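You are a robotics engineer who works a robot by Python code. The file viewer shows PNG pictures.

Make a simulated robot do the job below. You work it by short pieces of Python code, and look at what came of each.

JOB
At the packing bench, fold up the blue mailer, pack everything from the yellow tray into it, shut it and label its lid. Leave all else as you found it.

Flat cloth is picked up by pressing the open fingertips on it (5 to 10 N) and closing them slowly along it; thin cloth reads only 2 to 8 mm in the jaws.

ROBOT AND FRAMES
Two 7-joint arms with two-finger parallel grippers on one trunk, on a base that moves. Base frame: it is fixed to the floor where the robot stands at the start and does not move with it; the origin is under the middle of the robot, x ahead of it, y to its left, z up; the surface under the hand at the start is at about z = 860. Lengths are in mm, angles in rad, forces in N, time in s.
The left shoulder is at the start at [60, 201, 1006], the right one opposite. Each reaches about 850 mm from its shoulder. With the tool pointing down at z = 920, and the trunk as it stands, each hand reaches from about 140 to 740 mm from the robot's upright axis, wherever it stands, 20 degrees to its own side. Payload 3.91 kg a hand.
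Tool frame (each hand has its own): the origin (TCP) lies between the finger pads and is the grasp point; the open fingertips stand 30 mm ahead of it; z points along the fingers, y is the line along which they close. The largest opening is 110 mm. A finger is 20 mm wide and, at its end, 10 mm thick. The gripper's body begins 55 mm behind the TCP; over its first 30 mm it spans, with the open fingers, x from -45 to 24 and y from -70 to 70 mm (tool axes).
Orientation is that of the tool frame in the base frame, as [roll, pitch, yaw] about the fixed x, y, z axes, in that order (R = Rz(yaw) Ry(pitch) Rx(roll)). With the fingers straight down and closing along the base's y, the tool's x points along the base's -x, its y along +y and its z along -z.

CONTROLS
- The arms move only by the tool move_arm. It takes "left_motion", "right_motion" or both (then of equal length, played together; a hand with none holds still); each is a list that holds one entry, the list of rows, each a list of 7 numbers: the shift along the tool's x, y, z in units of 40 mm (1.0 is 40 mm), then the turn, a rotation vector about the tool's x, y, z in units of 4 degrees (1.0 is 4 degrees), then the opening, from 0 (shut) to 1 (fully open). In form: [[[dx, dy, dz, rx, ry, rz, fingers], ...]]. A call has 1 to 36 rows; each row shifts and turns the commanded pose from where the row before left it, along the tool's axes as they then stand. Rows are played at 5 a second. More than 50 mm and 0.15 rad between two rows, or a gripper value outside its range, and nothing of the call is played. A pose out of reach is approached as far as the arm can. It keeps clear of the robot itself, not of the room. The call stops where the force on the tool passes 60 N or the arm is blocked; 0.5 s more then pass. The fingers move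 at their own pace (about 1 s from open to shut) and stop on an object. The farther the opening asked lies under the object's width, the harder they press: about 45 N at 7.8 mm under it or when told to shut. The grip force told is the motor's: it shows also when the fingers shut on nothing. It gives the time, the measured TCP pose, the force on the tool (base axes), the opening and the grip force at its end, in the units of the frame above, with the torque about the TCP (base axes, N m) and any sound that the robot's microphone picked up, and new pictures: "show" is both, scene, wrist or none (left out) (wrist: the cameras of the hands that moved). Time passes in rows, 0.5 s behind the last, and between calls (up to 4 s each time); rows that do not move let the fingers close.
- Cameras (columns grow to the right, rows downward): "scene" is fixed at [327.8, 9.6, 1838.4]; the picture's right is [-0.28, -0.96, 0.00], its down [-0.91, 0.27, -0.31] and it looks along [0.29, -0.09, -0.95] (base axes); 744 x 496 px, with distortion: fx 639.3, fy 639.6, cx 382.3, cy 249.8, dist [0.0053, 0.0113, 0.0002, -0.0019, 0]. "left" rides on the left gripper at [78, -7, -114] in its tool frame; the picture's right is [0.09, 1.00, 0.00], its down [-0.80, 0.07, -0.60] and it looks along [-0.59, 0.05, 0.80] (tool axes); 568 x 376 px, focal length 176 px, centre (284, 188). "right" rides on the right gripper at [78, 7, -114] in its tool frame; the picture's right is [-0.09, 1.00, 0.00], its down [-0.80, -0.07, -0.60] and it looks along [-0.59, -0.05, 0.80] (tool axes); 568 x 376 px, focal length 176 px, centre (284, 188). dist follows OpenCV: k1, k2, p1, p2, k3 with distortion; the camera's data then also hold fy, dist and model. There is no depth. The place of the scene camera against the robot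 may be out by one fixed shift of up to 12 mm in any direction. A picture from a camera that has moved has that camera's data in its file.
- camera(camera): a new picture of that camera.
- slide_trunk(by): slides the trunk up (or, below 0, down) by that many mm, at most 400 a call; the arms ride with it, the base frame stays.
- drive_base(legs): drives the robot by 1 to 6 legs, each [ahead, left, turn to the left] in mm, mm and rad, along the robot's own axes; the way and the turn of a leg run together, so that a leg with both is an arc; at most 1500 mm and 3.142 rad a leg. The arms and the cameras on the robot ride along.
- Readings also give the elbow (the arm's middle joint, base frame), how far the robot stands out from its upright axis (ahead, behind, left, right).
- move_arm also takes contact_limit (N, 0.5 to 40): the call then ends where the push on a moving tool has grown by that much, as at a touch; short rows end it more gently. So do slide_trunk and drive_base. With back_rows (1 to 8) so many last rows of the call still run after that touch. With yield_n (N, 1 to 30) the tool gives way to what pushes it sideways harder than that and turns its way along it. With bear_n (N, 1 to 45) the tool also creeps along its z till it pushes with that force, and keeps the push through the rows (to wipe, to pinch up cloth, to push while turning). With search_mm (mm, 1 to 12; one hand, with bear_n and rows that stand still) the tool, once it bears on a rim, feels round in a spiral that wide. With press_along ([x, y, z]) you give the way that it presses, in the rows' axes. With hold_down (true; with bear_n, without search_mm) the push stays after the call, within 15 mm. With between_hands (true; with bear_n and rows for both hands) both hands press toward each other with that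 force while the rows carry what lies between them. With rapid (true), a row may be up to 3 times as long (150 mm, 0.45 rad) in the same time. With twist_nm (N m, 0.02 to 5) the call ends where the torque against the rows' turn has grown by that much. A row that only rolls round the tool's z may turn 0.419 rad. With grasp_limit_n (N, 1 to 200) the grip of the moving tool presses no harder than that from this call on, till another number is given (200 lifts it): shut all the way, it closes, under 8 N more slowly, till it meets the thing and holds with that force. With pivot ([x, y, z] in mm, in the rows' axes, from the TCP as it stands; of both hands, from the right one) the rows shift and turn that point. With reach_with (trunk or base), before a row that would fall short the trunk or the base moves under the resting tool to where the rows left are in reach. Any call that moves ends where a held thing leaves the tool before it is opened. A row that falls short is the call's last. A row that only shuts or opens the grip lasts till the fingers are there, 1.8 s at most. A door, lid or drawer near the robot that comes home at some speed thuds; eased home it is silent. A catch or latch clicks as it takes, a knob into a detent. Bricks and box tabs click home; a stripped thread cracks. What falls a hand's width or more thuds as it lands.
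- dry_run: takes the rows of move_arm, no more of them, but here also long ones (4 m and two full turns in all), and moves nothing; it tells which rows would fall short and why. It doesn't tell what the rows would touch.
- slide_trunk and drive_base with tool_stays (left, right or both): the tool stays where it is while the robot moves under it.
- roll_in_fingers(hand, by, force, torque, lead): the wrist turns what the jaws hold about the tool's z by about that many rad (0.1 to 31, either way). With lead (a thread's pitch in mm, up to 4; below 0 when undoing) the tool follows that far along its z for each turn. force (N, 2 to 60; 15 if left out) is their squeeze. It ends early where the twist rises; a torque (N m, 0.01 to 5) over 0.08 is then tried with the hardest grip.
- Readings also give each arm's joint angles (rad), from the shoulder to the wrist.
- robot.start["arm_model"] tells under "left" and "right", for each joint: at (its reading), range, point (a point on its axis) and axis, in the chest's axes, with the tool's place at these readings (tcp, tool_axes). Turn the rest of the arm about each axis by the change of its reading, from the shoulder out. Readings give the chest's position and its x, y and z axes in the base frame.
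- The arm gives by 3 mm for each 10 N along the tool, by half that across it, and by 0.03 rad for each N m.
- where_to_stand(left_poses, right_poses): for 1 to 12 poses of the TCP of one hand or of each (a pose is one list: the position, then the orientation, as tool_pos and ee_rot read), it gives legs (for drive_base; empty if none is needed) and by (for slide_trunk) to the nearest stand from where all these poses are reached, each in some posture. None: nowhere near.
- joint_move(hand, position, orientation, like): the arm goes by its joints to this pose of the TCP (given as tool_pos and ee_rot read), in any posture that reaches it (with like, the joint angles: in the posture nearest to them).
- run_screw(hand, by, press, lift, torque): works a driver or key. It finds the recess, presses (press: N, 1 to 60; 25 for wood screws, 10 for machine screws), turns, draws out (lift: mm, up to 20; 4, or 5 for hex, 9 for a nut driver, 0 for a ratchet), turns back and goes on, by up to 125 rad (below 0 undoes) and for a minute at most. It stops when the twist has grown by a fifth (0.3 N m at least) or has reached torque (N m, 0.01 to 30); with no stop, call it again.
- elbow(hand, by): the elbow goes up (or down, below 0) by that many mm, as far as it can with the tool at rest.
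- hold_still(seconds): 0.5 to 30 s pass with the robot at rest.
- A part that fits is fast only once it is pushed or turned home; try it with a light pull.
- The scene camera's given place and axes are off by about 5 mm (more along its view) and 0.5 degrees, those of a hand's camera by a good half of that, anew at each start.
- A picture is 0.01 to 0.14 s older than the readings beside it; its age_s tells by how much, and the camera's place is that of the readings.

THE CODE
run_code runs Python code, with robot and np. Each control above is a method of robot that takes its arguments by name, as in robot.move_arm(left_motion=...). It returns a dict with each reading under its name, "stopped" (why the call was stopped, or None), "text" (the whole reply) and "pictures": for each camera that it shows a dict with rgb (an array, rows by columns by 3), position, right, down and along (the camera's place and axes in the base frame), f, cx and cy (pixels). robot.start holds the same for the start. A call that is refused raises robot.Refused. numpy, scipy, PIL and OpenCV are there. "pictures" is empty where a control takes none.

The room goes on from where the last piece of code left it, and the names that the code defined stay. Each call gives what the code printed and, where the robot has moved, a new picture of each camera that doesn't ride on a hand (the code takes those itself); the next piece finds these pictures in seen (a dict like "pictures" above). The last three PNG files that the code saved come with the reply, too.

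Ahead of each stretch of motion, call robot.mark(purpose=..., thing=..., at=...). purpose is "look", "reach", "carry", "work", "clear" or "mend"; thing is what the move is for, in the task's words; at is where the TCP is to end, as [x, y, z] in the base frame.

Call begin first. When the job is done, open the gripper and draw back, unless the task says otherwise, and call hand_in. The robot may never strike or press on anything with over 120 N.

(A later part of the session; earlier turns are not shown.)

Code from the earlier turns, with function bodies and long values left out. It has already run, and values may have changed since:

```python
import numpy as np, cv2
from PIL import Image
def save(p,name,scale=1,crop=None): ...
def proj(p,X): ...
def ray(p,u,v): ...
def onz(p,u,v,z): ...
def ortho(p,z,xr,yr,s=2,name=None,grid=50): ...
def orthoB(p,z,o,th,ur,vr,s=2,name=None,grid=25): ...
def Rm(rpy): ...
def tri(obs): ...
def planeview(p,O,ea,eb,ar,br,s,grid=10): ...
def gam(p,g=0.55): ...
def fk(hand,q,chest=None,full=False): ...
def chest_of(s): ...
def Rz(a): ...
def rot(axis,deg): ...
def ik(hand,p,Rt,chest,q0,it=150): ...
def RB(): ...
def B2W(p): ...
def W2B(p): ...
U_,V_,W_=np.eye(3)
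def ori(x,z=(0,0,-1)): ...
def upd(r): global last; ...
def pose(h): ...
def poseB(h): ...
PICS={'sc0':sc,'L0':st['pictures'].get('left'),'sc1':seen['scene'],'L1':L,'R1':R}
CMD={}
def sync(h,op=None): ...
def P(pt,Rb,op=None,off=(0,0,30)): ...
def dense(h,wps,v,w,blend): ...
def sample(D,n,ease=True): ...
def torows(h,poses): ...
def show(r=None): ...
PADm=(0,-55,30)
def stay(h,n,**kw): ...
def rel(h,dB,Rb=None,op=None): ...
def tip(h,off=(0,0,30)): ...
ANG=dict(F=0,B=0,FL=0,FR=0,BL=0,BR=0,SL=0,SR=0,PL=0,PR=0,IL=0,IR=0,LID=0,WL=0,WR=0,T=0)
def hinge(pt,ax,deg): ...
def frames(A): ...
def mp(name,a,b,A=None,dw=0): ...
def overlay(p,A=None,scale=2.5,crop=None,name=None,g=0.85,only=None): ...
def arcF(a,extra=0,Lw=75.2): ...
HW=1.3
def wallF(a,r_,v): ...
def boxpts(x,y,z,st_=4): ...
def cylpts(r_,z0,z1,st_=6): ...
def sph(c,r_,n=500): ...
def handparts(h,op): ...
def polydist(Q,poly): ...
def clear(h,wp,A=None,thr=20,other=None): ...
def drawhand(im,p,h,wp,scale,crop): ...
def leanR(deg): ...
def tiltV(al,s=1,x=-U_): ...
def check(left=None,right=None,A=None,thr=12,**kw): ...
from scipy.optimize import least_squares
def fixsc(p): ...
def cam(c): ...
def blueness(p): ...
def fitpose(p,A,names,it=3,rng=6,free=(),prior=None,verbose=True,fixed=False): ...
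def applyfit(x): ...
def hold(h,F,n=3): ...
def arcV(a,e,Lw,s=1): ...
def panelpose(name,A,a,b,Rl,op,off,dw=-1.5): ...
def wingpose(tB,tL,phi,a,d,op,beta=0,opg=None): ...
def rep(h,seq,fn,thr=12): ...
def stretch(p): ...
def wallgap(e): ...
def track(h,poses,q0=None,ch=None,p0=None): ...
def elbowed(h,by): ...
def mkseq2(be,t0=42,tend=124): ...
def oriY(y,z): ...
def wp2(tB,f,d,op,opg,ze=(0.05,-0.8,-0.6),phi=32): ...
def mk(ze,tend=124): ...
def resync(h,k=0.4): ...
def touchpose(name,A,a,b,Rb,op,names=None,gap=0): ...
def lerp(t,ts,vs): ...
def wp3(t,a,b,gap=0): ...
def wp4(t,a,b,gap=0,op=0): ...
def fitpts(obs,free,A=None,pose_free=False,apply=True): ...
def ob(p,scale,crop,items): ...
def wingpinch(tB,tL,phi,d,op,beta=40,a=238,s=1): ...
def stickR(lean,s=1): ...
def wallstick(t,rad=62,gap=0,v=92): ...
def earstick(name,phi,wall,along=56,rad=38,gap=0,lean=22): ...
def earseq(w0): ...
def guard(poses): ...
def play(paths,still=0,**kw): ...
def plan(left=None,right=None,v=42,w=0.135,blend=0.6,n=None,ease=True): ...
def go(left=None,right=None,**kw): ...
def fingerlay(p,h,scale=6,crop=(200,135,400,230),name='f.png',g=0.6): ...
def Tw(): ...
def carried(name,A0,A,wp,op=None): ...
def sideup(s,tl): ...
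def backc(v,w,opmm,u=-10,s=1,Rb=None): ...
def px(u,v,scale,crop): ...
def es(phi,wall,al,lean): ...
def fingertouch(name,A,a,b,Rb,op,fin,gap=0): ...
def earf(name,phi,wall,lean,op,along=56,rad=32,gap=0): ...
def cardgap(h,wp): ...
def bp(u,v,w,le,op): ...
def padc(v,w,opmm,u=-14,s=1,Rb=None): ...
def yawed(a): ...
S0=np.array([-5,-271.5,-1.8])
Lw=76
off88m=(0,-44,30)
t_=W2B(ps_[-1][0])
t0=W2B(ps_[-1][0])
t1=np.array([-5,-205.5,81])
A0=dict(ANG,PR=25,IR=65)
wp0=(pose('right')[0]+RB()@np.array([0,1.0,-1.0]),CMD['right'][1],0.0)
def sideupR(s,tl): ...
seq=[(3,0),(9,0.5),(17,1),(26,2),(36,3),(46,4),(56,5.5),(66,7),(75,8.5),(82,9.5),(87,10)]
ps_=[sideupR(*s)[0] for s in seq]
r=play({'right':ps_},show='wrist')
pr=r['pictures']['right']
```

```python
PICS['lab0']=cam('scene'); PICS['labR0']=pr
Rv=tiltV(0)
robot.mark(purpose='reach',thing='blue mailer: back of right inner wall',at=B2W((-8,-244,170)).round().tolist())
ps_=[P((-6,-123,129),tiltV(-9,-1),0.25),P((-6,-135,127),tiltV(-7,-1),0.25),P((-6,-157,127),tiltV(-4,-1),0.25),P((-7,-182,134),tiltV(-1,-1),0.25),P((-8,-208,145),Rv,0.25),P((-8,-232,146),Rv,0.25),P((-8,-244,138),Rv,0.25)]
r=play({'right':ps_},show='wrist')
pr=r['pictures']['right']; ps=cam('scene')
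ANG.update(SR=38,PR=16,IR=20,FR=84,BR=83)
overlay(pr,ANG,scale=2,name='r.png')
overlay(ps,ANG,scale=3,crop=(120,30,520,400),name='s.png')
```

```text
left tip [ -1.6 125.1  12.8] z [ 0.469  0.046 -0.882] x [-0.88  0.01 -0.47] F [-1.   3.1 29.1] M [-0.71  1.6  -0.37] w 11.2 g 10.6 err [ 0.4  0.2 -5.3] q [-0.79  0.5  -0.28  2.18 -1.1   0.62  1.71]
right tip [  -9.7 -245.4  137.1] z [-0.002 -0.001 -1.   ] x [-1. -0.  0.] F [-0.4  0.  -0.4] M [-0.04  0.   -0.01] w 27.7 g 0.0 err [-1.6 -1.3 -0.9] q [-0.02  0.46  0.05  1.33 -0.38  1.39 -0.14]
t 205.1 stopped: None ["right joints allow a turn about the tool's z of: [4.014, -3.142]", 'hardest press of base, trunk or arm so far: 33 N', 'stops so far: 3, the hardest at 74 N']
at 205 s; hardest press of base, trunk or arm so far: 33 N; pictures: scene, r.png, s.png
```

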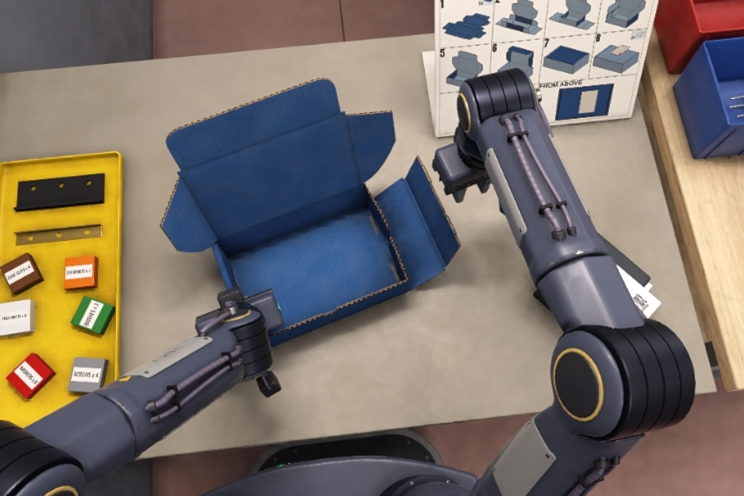

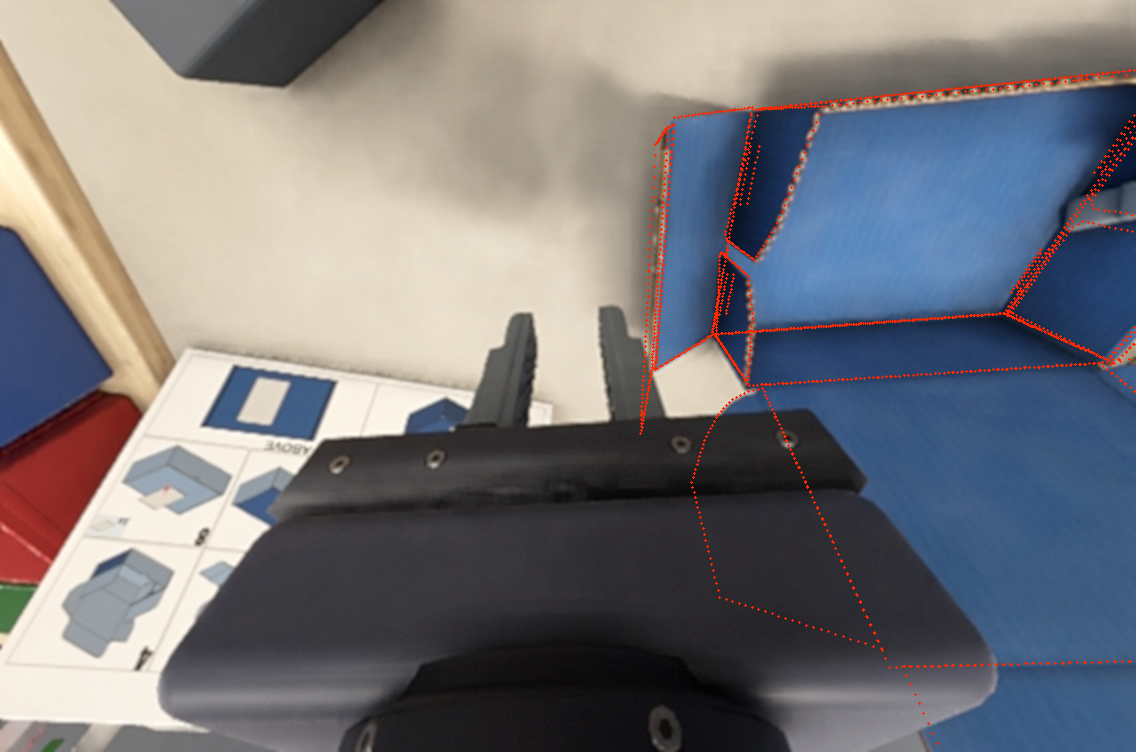

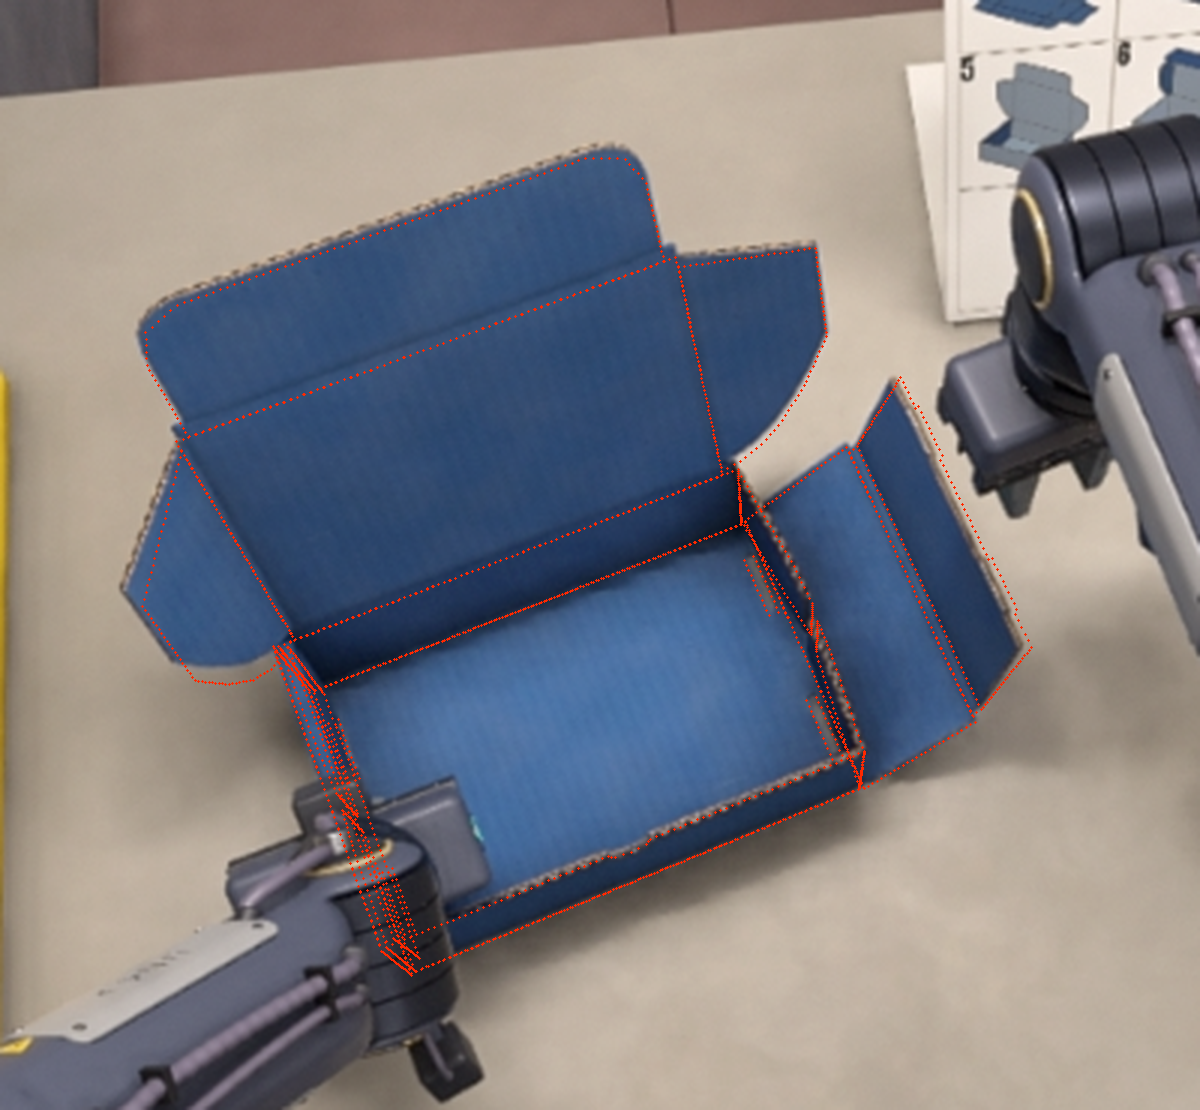

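```python
sync('right',0.25)
def lw(l): return 10*np.sin(np.radians(l))
seq=[(218,116,27,0),(210,95,29,0),(188,88,33,0),(164,90,38,0),(142,94,45,0),(124,95,52,3),(110,92,55,9),(98,87,55,16),(90,81,55,23),(86,76,52,28)]
ps_=[backc(v_,w_+lw(l),o,u=-3,s=-1,Rb=leanR(l)) for v_,w_,o,l in seq]
print([ {k:v for k,v in clear('right',p_,dict(ANG,SR=90,PR=30,IR=60),25,(*pose('left'),0.1)).items() if k[0]!='f'} for p_ in ps_])
print(robot.dry_run(right_motion=[torows('right',ps_)])['text'])
robot.mark(purpose='work',thing='blue mailer: roll right inner wall over the ears',at=ps_[-1][0].round().tolist())
r=play({'right':ps_},show='wrist')
pr=r['pictures']['right']; ps=cam('scene')
ANG.update(SR=90,PR=40,IR=62,FR=90,BR=90,B=88)
overlay(pr,ANG,scale=2,name='r.png')
overlay(ps,ANG,scale=3,crop=(120,30,520,400),name='s.png')
```

```text
[{}, {}, {}, {}, {}, {}, {}, {}, {}, {}]
every row is in reach
left tip [ -1.4 125.1  13. ] z [ 0.472  0.045 -0.881] x [-0.88  0.01 -0.47] F [-1.6  3.  29.3] M [-0.65  1.69 -0.36] w 11.2 g 10.4 err [ 0.5  0.2 -5.2] q [-0.79  0.5  -0.28  2.18 -1.1   0.62  1.71]
right tip [  -1.3 -120.    85.1] z [ 0.476  0.005 -0.879] x [-0.88  0.   -0.48] F [ 0.7 -0.6  3.2] M [ 0.1  -0.   -0.02] w 51.8 g 0.1 err [1.5 1.9 4.3] q [-0.23  0.27  0.02  2.   -0.61  0.53  0.37]
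t 207.7 stopped: None ["right joints allow a turn about the tool's z of: [4.189, -3.665]", 'hardest press of base, trunk or arm so far: 33 N', 'stops so far: 3, the hardest at 74 N']
at 208 s; hardest press of base, trunk or arm so far: 33 N; pictures: scene, r.png, s.png
```

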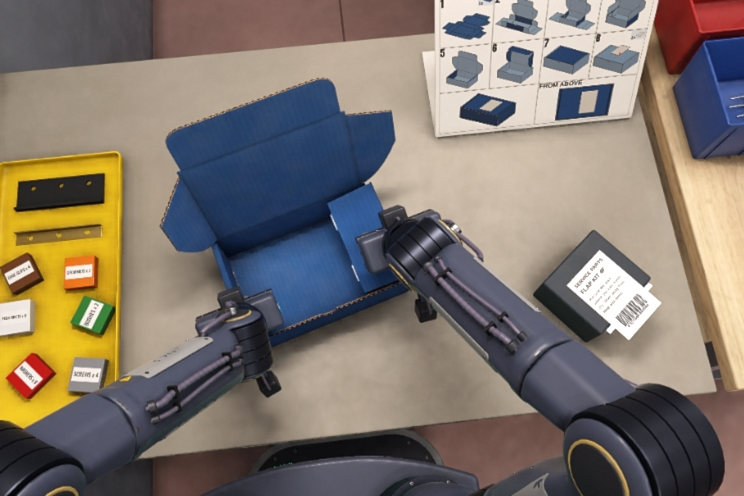

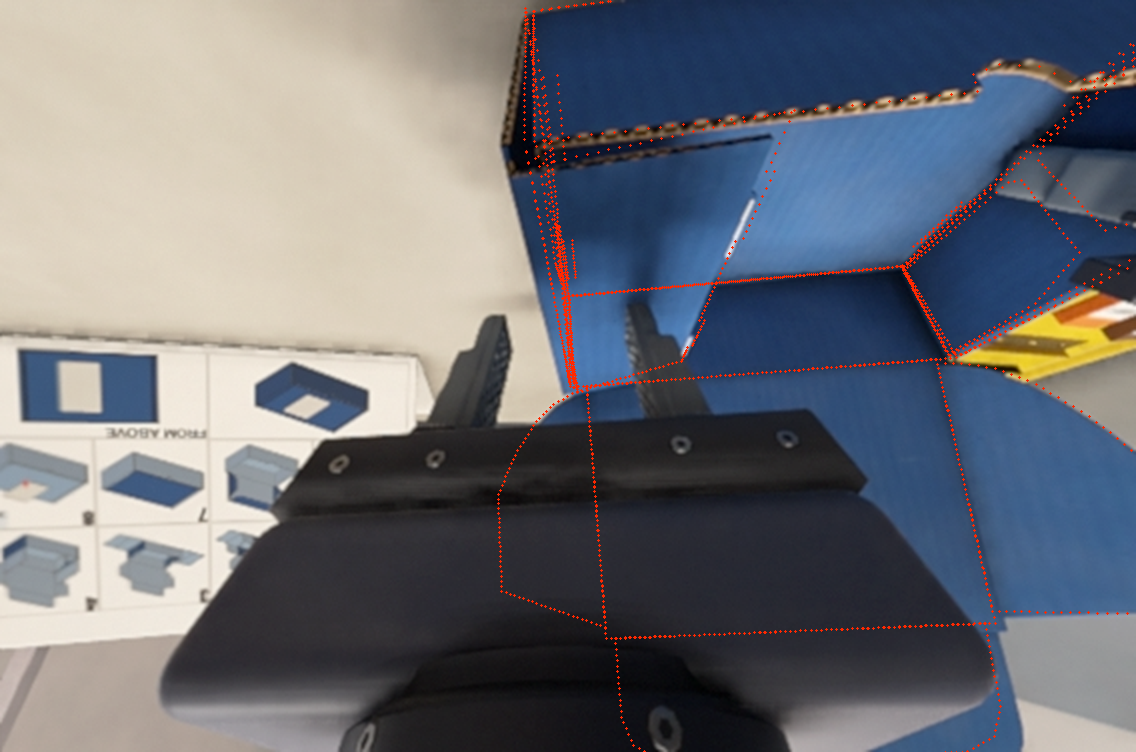

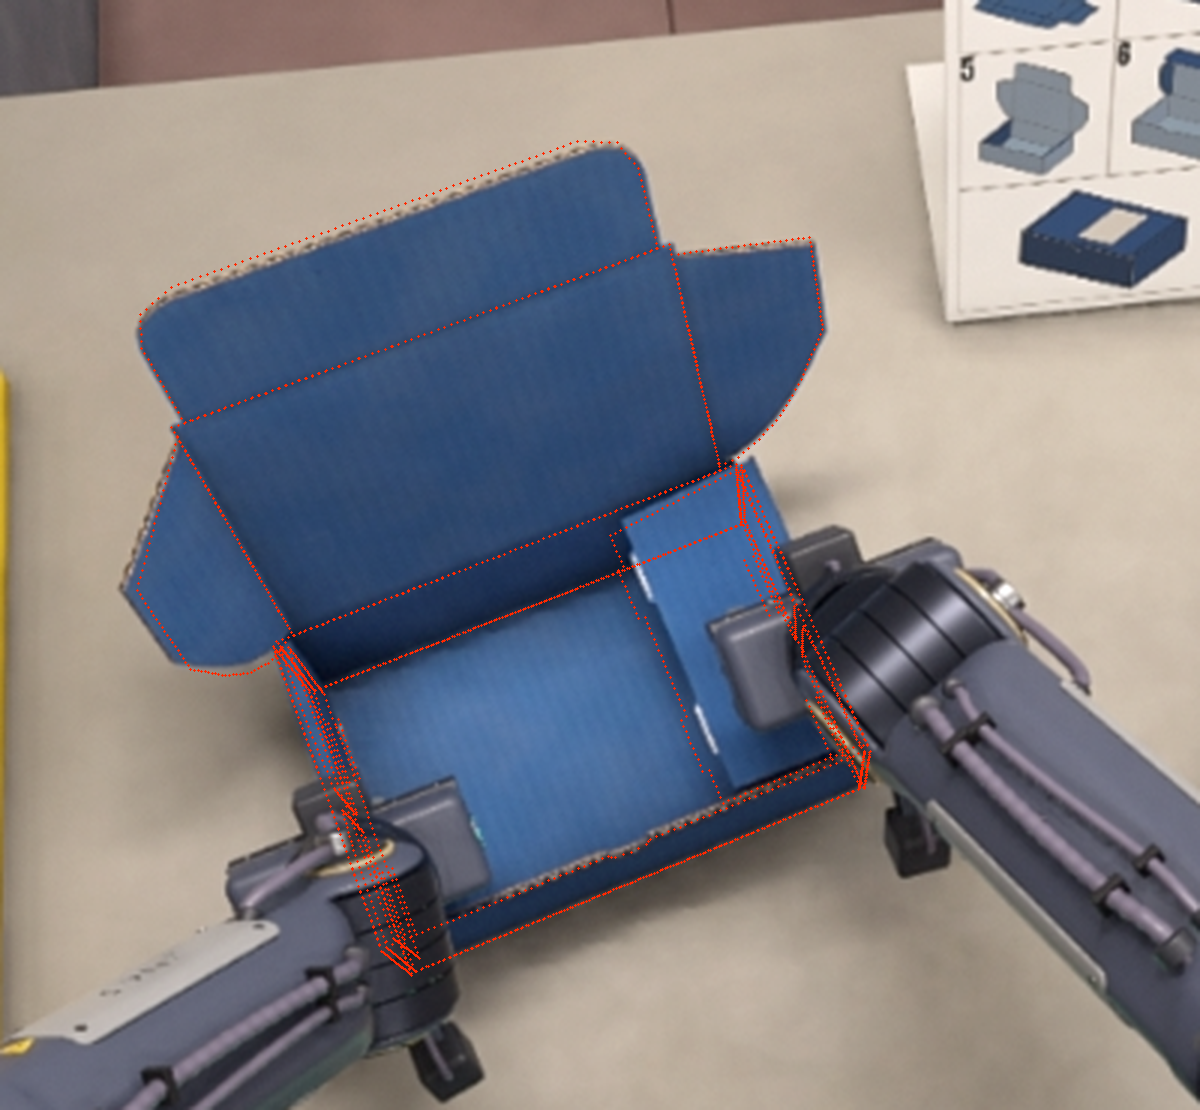

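```python
PICS['lab1']=ps
resync('right',0.3); CMD['right'][2]=52/110
Rq=leanR(30)
seq=[(93,72,52),(92,64,46),(89,55,41),(87,46,41),(89,37,38),(94,30,33),(101,25,26),(107,23,20),(112,21,15)]
ps_=[padc(v_,w_+5,o,u=-1,s=-1,Rb=Rq) for v_,w_,o in seq]
robot.mark(purpose='work',thing='blue mailer: press right inner wall against the ears',at=ps_[-1][0].round().tolist())
r=play({'right':ps_},show='wrist',contact_limit=24)
pr=r['pictures']['right']; ps=cam('scene')
ANG.update(PR=60,IR=110)
overlay(pr,ANG,scale=2,name='r.png')
save(gam(pr,0.45),'r2.png',scale=10,crop=(240,140,330,225))
```

```text
left tip [ -0.9 123.   12.4] z [ 0.457  0.028 -0.889] x [-0.89  0.01 -0.46] F [0.6 0.7 4.7] M [-0.42  0.43 -0.15] w 10.3 g 5.7 err [ 1.5 -1.4 -5.5] q [-0.77  0.49 -0.26  2.18 -1.08  0.61  1.68]
right tip [  -1.6 -118.9   29.2] z [ 0.495  0.004 -0.869] x [-0.87  0.01 -0.5 ] F [-1.3  1.2  0.3] M [0.04 0.01 0.  ] w 15.3 g 3.0 err [-0.5  0.5  3.3] q [-0.29  0.38 -0.11  2.09 -0.81  0.3   0.57]
t 211.2 stopped: stopped in row 9 (right hand): the held thing left the tool; the commanded pose is now the measured one ["right joints allow a turn about the tool's z of: [4.189, -3.84]", 'hardest press of base, trunk or arm so far: 33 N', 'stops so far: 3, the hardest at 74 N', 'stopped in row 9 (right hand): the held thing left the tool; the commanded pose is now the measured one']
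at 211 s; hardest press of base, trunk or arm so far: 33 N; pictures: scene, r.png, r2.png
```

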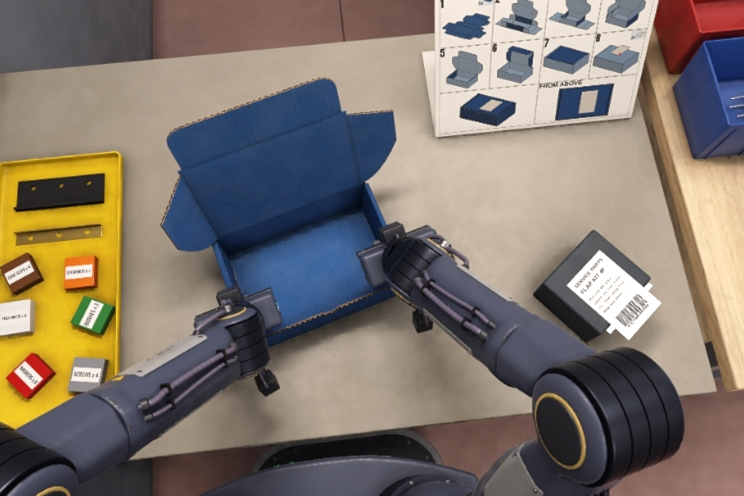

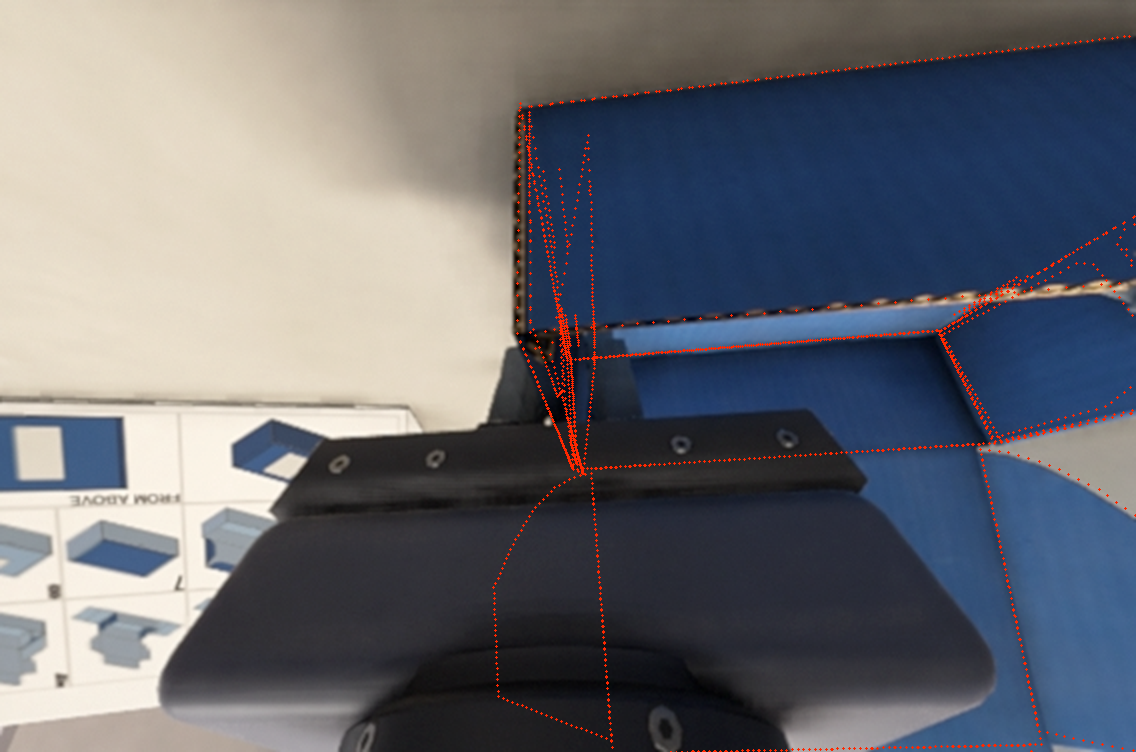

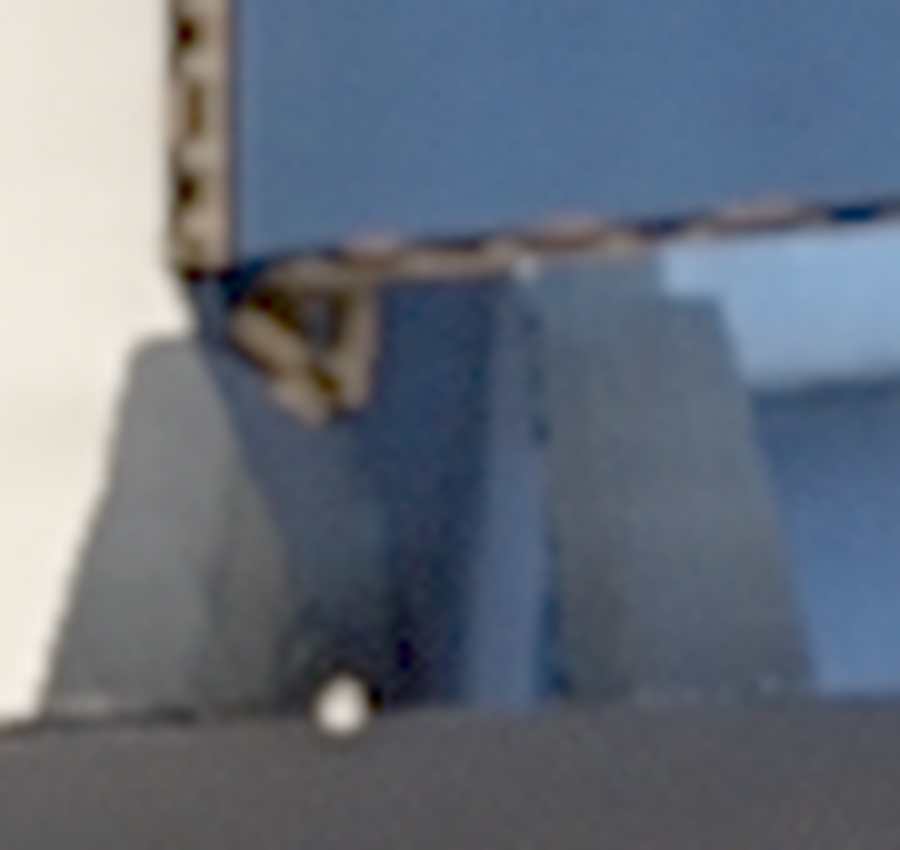

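```python
resync('right',0.2); resync('left',0.3); CMD['right'][2]=15/110
top=tip('right',(0,0,-45)); print(top)
op=9.6/110
def Rtl(a): return Rq@rot(U_,a)   # about the tool's x
print(Rtl(4)[:,2])
ps_=[P((top[0],-120.5,top[2]-3),Rtl(1.5),11/110,(0,0,-45)),P((top[0],-121.5,top[2]-7),Rtl(3),op,(0,0,-45)),P((top[0],-121.8,top[2]-10),Rtl(4),op,(0,0,-45))]
robot.mark(purpose='work',thing='blue mailer: press top of right wall down',at=(ps_[-1][0]-[0,0,8]).round().tolist())
rows=torows('right',ps_+[ps_[-1]]*9)
d=ps_[-1][1].T@np.array([0,0,-1.])
r=upd(robot.move_arm(right_motion=[rows],bear_n=45,press_along=d.round(3).tolist(),show='wrist'))
sync('right',op); show(r)
pr=r['pictures']['right']
save(gam(pr,0.45),'r2.png',scale=10,crop=(240,140,330,225))
```

```text
[ -38.7651495  -119.1852937    94.39565454]
[ 0.49878203 -0.06975647 -0.86391581]
left tip [ -0.6 122.4  12.5] z [ 0.46   0.028 -0.887] x [-0.89  0.01 -0.46] F [ 4.  -5.9  5.5] M [-0.31  0.68 -0.12] w 10.3 g 6.4 err [ 0.4 -0.3  1.4] q [-0.77  0.5  -0.26  2.17 -1.08  0.61  1.68]
right tip [  -2.5 -124.7   14.5] z [ 0.486 -0.045 -0.873] x [-0.87  0.   -0.49] F [ 7.8 17.9 45.3] M [0.94 1.41 0.66] w 11.6 g 13.6 err [0. 0. 0.] q [-0.39  0.43 -0.23  2.1  -0.93  0.26  0.71]
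t 213.8 stopped: None ["right joints allow a turn about the tool's z of: [4.363, -4.014]", 'heard: click, click', 'hardest press of base, trunk or arm so far: 33 N', 'stops so far: 3, the hardest at 74 N']
at 214 s; hardest press of base, trunk or arm so far: 33 N; pictures: scene, r2.png
```

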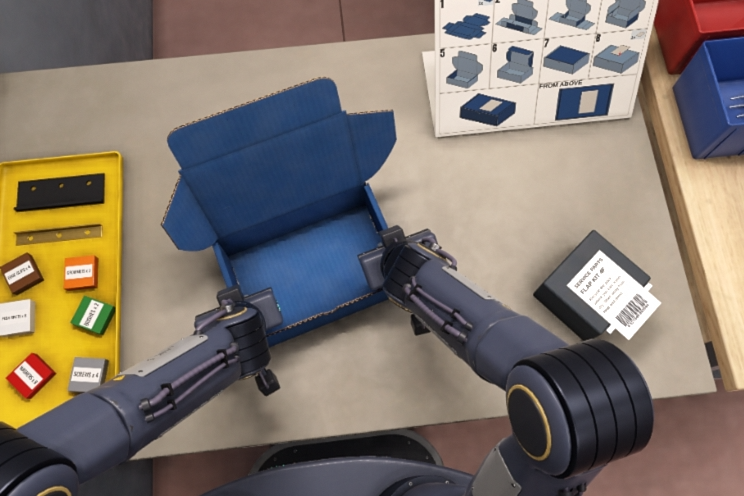

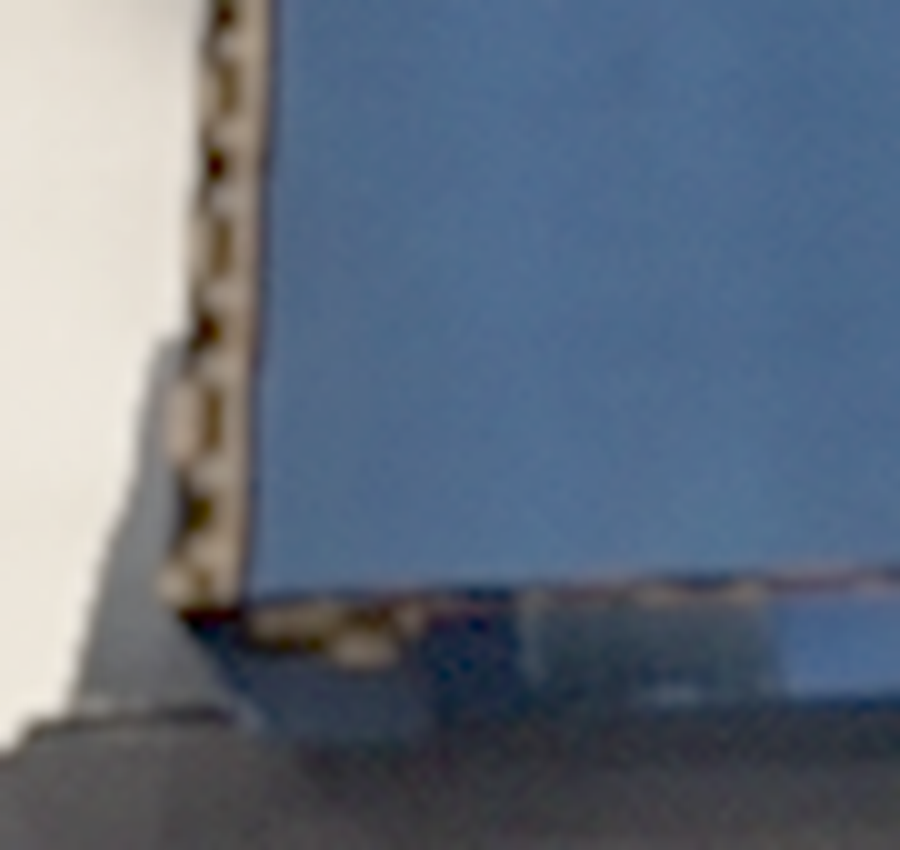

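```python
ANG.update(PL=90,IL=90,PR=90,IR=90,SL=90,SR=90,FL=90,FR=90,BL=90,BR=90,F=90,B=89,WL=47)
ps=cam('scene'); PICS['sc2']=ps
save(gam(ps,0.8),'s.png',scale=5,crop=(0,145,135,440))
print(list(PICS.keys()))
for k in ('L0','L1'): print(k,PICS[k]['position'].round(),np.round(PICS[k]['along'],2))
save(PICS['L1'],'l.png',scale=2)
save(PICS['L0'],'l0.png',scale=2)
```

```text
['sc0', 'L0', 'sc1', 'L1', 'R1', 'lab0', 'labR0', 'lab1', 'sc2']
L0 [ 431.  290. 1187.] [ 0.59  0.05 -0.8 ]
L1 [ 650.  348. 1187.] [ 0.59 -0.04 -0.81]
at 214 s; hardest press of base, trunk or arm so far: 33 N; pictures: s.png, l.png, l0.png
```

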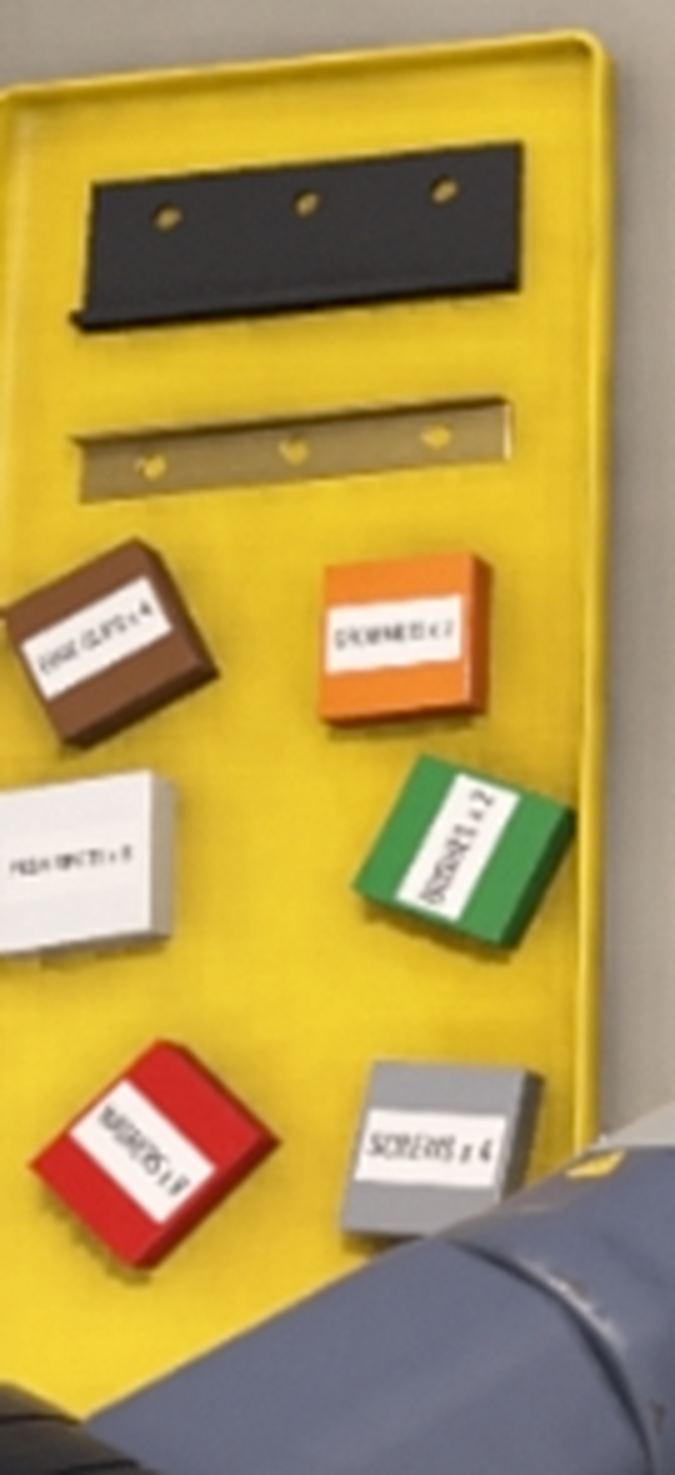

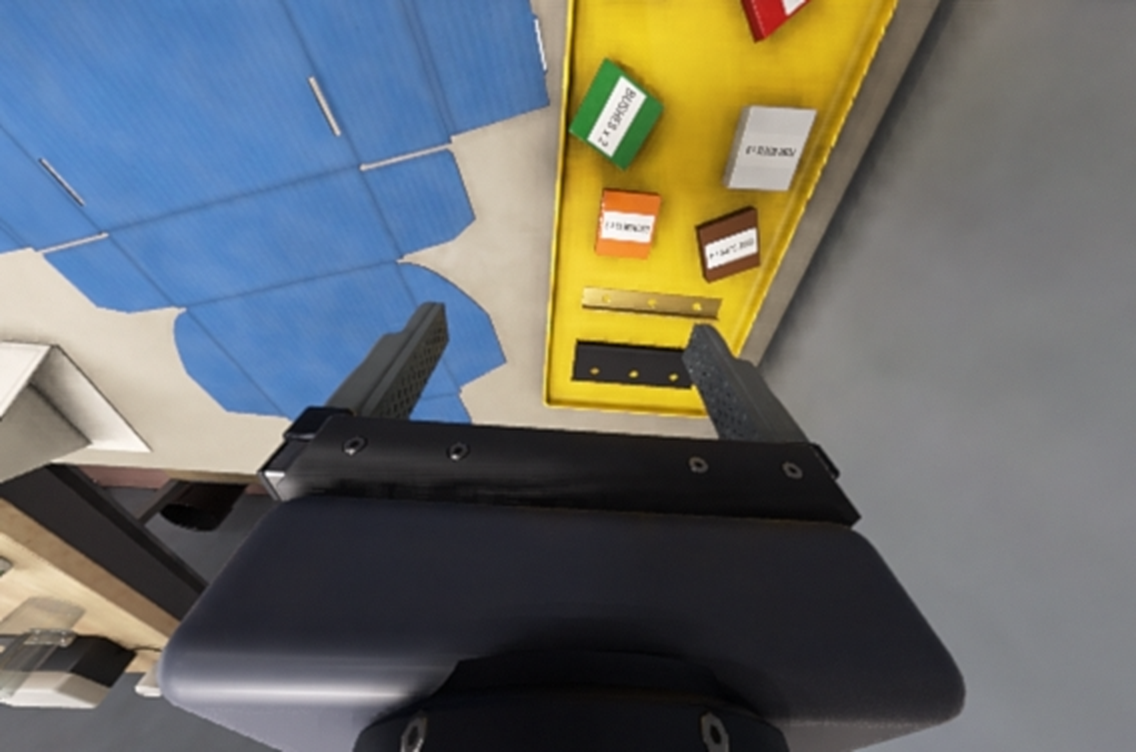

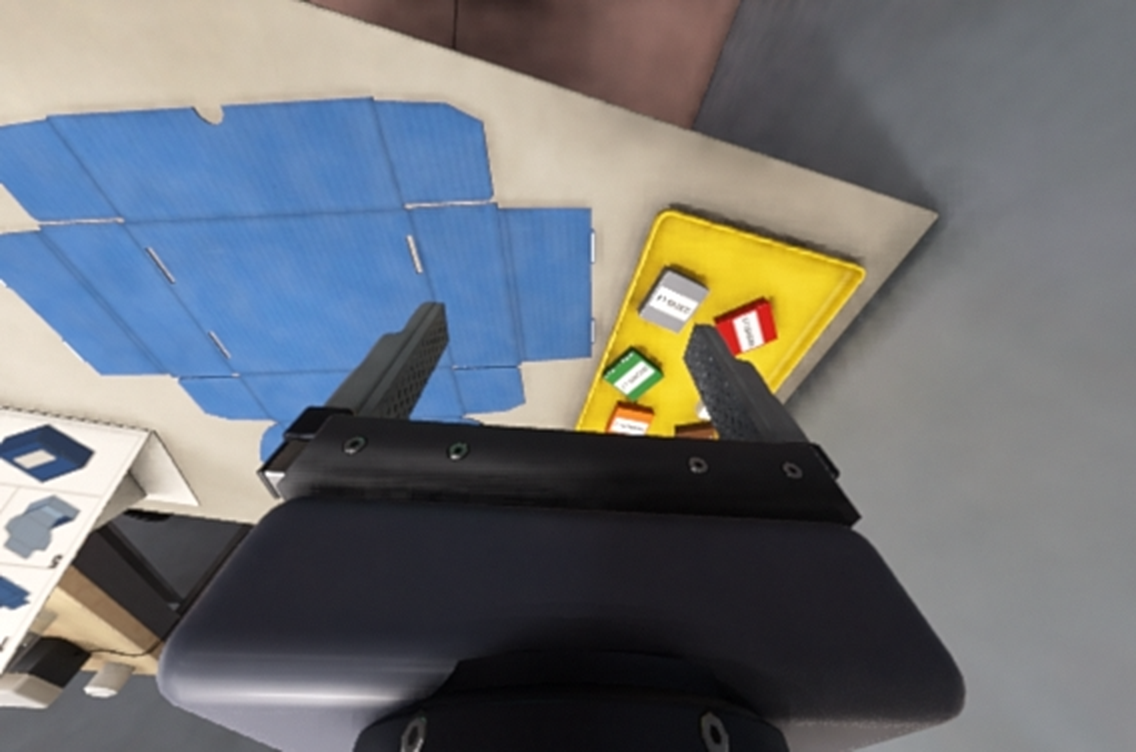

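```python
from scipy import ndimage as ndi
ZT=862.0
def cub(x,zt=None):
    cx,cy,yaw,L,Wd,H=x; z0=ZT if zt is None else zt
    return np.array([[cx,cy,z0]+Rz(np.radians(yaw))@np.array([a*L/2,b*Wd/2,c*H]) for c in (1,0) for a,b in ((1,1),(1,-1),(-1,-1),(-1,1))])
def notyellow(p,s=4):
    im=cv2.resize(p['rgb'],None,fx=s,fy=s,interpolation=cv2.INTER_CUBIC).astype(float)+3
    R_,G_,B_=im[...,0],im[...,1],im[...,2]
    yel=(G_/R_>0.70)&(G_/R_<1.02)&(B_/G_<0.55)
    return ~yel
def hullsup(p,x,s=4,grow=7):
    m=p.get('_ny'); 
    if m is None: m=p['_ny']=notyellow(p,s)
    uv=(proj(p,cub(np.array(x)+[0,0,0,2*grow,2*grow,2]))+0.5)*s-0.5
    roi=np.zeros(m.shape,np.uint8); cv2.fillConvexPoly(roi,cv2.convexHull(uv.astype(np.int32)),1)
    mm=ndi.binary_opening(m&(roi>0),iterations=3); lab,n=ndi.label(mm)
    k=np.argmax(np.bincount(lab.ravel())[1:])+1; yy,xx=np.nonzero(lab==k)
    return (np.stack([xx,yy],-1)+0.5)/s-0.5
DIRS=np.array([[np.cos(a),np.sin(a)] for a in np.arange(0,2*np.pi,np.pi/24)])
def fitcub(x,views,it=2,fix=None):
    x=np.array(x,float); x0=x.copy()
    for _ in range(it):
        S=[]
        for p in views:
            pts=hullsup(p,x); d=pts@DIRS.T; j=d.argmax(0); H,Wd=p['rgb'].shape[:2]
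            ok=(pts[j,0]>1)&(pts[j,1]>1)&(pts[j,0]<Wd-2); S.append((p,d.max(0)+0.3,ok))
        w=np.array([0,0,0,0,0,0.01]) if fix is None else np.array(fix)
        f=lambda x:np.concatenate([((proj(p,cub(x))@DIRS.T).max(0)-s)[ok] for p,s,ok in S]+[(x-x0)*w])
        sol=least_squares(f,x,loss='soft_l1',f_scale=0.5); x=sol.x
    return x,np.median(np.abs(sol.fun))
def drawcub(p,xs,scale,crop,name):
    im=p['rgb'][crop[1]:crop[3],crop[0]:crop[2]]; im=np.array(Image.fromarray(im).resize((int(im.shape[1]*scale),int(im.shape[0]*scale)),Image.LANCZOS))
    for x in xs:
        uv=((proj(p,cub(x))+0.5-crop[:2])*scale-0.5).round().astype(int)
        for i in range(4):
            cv2.line(im,tuple(map(int,uv[i])),tuple(map(int,uv[(i+1)%4])),(0,0,255),1); cv2.line(im,tuple(map(int,uv[i])),tuple(map(int,uv[i+4])),(0,255,255),1)
    Image.fromarray(im).save(name)
top={'orange':[(325,567),(473,552),(468,703),(320,718)],'green':[(425,754),(560,797),(497,940),(355,885)],'grey':[(372,1061),(528,1064),(497,1232),(341,1232)],'red':[(162,1039),(260,1135),(130,1268),(30,1165)],'brown':[(135,538),(198,665),(62,740),(0,610)],'white':[(-20,793),(152,769),(150,935),(-25,957)]}
IT={}
for k,c in top.items():
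    X=np.array([onz(ps,*px(u,v,5,(0,145)),885) for u,v in c]); e=(X[0]-X[3]+X[1]-X[2])/2; g=(X[0]-X[1]+X[3]-X[2])/2
    x0=[*X.mean(0)[:2],np.degrees(np.arctan2(e[1],e[0])),np.linalg.norm(e),np.linalg.norm(g),23]
    views=[PICS['lab1']]+([PICS['L1']] if k not in('grey','red') else [PICS['L0']])
    x,m=fitcub(x0,views); IT[k]=x; print(k,np.round(x0,1),'->',x.round(1),round(m,2))
drawcub(PICS['lab1'],IT.values(),5,(0,235,135,410),'s.png'); drawcub(PICS['L1'],IT.values(),5,(270,0,430,205),'l.png'); drawcub(PICS['L0'],IT.values(),6,(280,100,440,225),'l0.png')
```

```text
orange [724.9 384.   -9.8  48.8  45.   23. ] -> [728.9 390.7 -10.2  52.8  49.3   6.4] 0.73
green [653.8 375.1 -34.7  44.5  46.3  23. ] -> [653.4 379.7 -35.1  46.2  46.8  19. ] 0.82
grey [565.1 395.1 -18.5  49.3  45.6  23. ] -> [565.4 401.1 -18.9  51.9  44.   13.8] 0.54
red [587.6 476.  -56.4  49.   44.4  23. ] -> [589.8 480.4 -57.1  52.9  44.8  17.2] 0.64
brown [749.5 471.5 -74.   44.1  48.9  23. ] -> [751.2 478.2 -73.   46.2  46.7  17.6] 0.97
white [681.1 489.3  -7.3  51.2  51.   23. ] -> [681.  491.7  -6.   49.5  40.7  28.8] 0.64
at 214 s; hardest press of base, trunk or arm so far: 33 N; pictures: s.png, l.png, l0.png
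```

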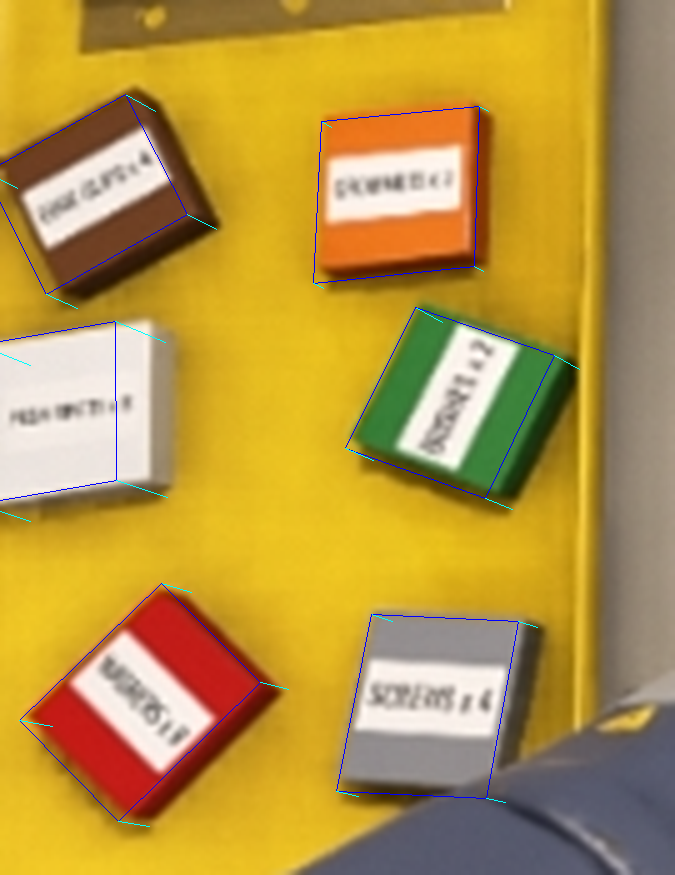

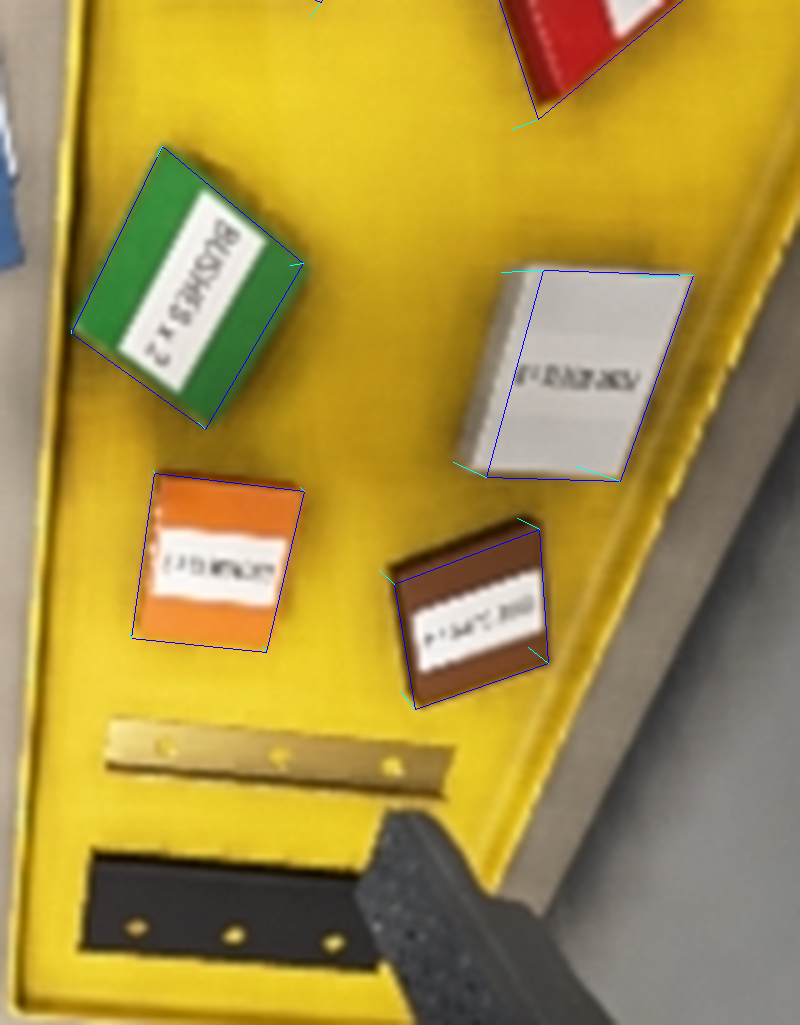

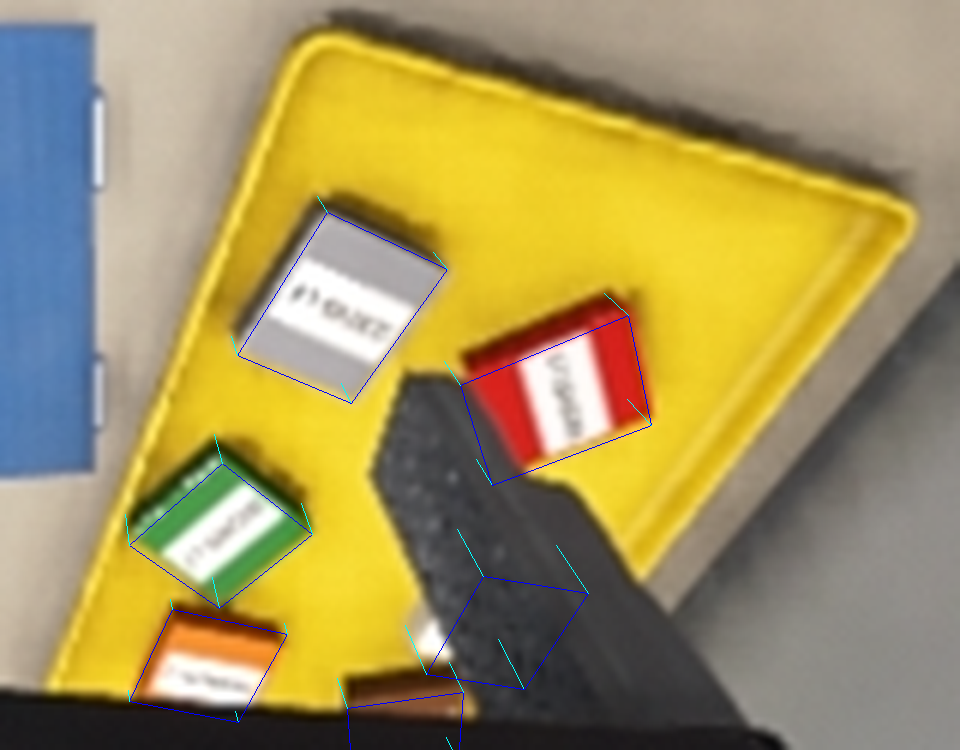

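```python
ZT=862.0
IT={'grey':[564,400,-19,50,45,16],'red':[588,479,-57,50,45,16],'green':[653,379,-35,45,48,16],'white':[681,490,-7,50,45,16],'orange':[726,389,-10,50,45,16],'brown':[749,476,-73,45,49,16]}
L1=PICS['L1']; L0=PICS['L0']
rimR=[onz(L1,*px(u,v,5,(270,0)),880) for u,v in ((75,0),(15,1000))]; rimL=[onz(L1,*px(u,v,5,(270,0)),880) for u,v in ((795,210),(520,830))]
print(np.round(rimR),np.round(rimL))
def rimd(Q):
    out=[]
    for a,b in (rimR,rimL):
        e=(b-a)[:2]; e/=np.linalg.norm(e); out.append(np.abs((Q[:,:2]-a[:2])@[-e[1],e[0]]).min())
    return min(out)
def RW(psi,lean=0): return Rz(np.radians(psi))@leanR(lean)
def room(k,psi,width,gone):
    x=IT[k]; op=(width+14)/110; d=handparts('left',op); F=np.vstack([d['f+'],d['f-']]); F=F[F[:,2]>10]; Q=np.array([x[0],x[1],895])+F@RW(psi).T
    o={n:round(polydist(np.c_[Q[:,:2],np.full(len(Q),HW)],cub(y)[:4,:2]).min()) for n,y in IT.items() if n!=k and n not in gone}
    return {n:v for n,v in o.items() if v<20},'rim',round(rimd(Q))
gone=[]
for k in ('grey','red','white','green','orange','brown'):
    x=IT[k]
    for psi,wd in ((x[2],x[4]),(x[2]+90,x[3])):
        wp=(np.array([x[0],x[1],896.]),RW(psi),0.5)
        path=plan(left=[(np.array([600,250,1020.]),RW(6,5),0.5),(wp[0]+[0,0,60],wp[1],0.5),wp])['left']
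        o=track('left',path); print(k,psi,room(k,psi,wd,gone),'elbow',o[-1][1].round(),'gap',round(min(wallgap(a[1]) for a in o)),'err',np.round(o[-1][2],1))
    gone.append(k)
```

```text
[[593. 353. 880.]
 [906. 303. 880.]] [[646. 543. 880.]
 [834. 512. 880.]]
grey -19 ({'red': 10}, 'rim', 1) elbow [ 341.  422. 1318.] gap 153 err 0.2
grey 71 ({}, 'rim', 25) elbow [ 342.  417. 1320.] gap 154 err 0.2
red -57 ({}, 'rim', 39) elbow [ 361.  431. 1310.] gap 142 err 0.1
red 33 ({}, 'rim', 35) elbow [ 364.  425. 1311.] gap 148 err 0.1
white -7 ({}, 'rim', 7) elbow [ 432.  429. 1279.] gap 132 err 0.1
white 83 ({'brown': 0}, 'rim', 35) elbow [ 439.  412. 1281.] gap 148 err 0.1
green -35 ({'orange': 19}, 'rim', 0) elbow [ 412.  410. 1297.] gap 154 err 0.1
green 55 ({'orange': 9}, 'rim', 9) elbow [ 413.  393. 1301.] gap 170 err 0.1
orange -10 ({'brown': 19}, 'rim', 17) elbow [ 463.  400. 1268.] gap 155 err 0.1
orange 80 ({}, 'rim', 46) elbow [ 466.  375. 1273.] gap 174 err 0.1
brown -73 ({}, 'rim', 22) elbow [ 474.  441. 1243.] gap 113 err 0.1
brown 17 ({}, 'rim', 9) elbow [ 480.  418. 1248.] gap 135 err 0.1
at 214 s; hardest press of base, trunk or arm so far: 33 N; pictures: none, as the robot has not moved
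```

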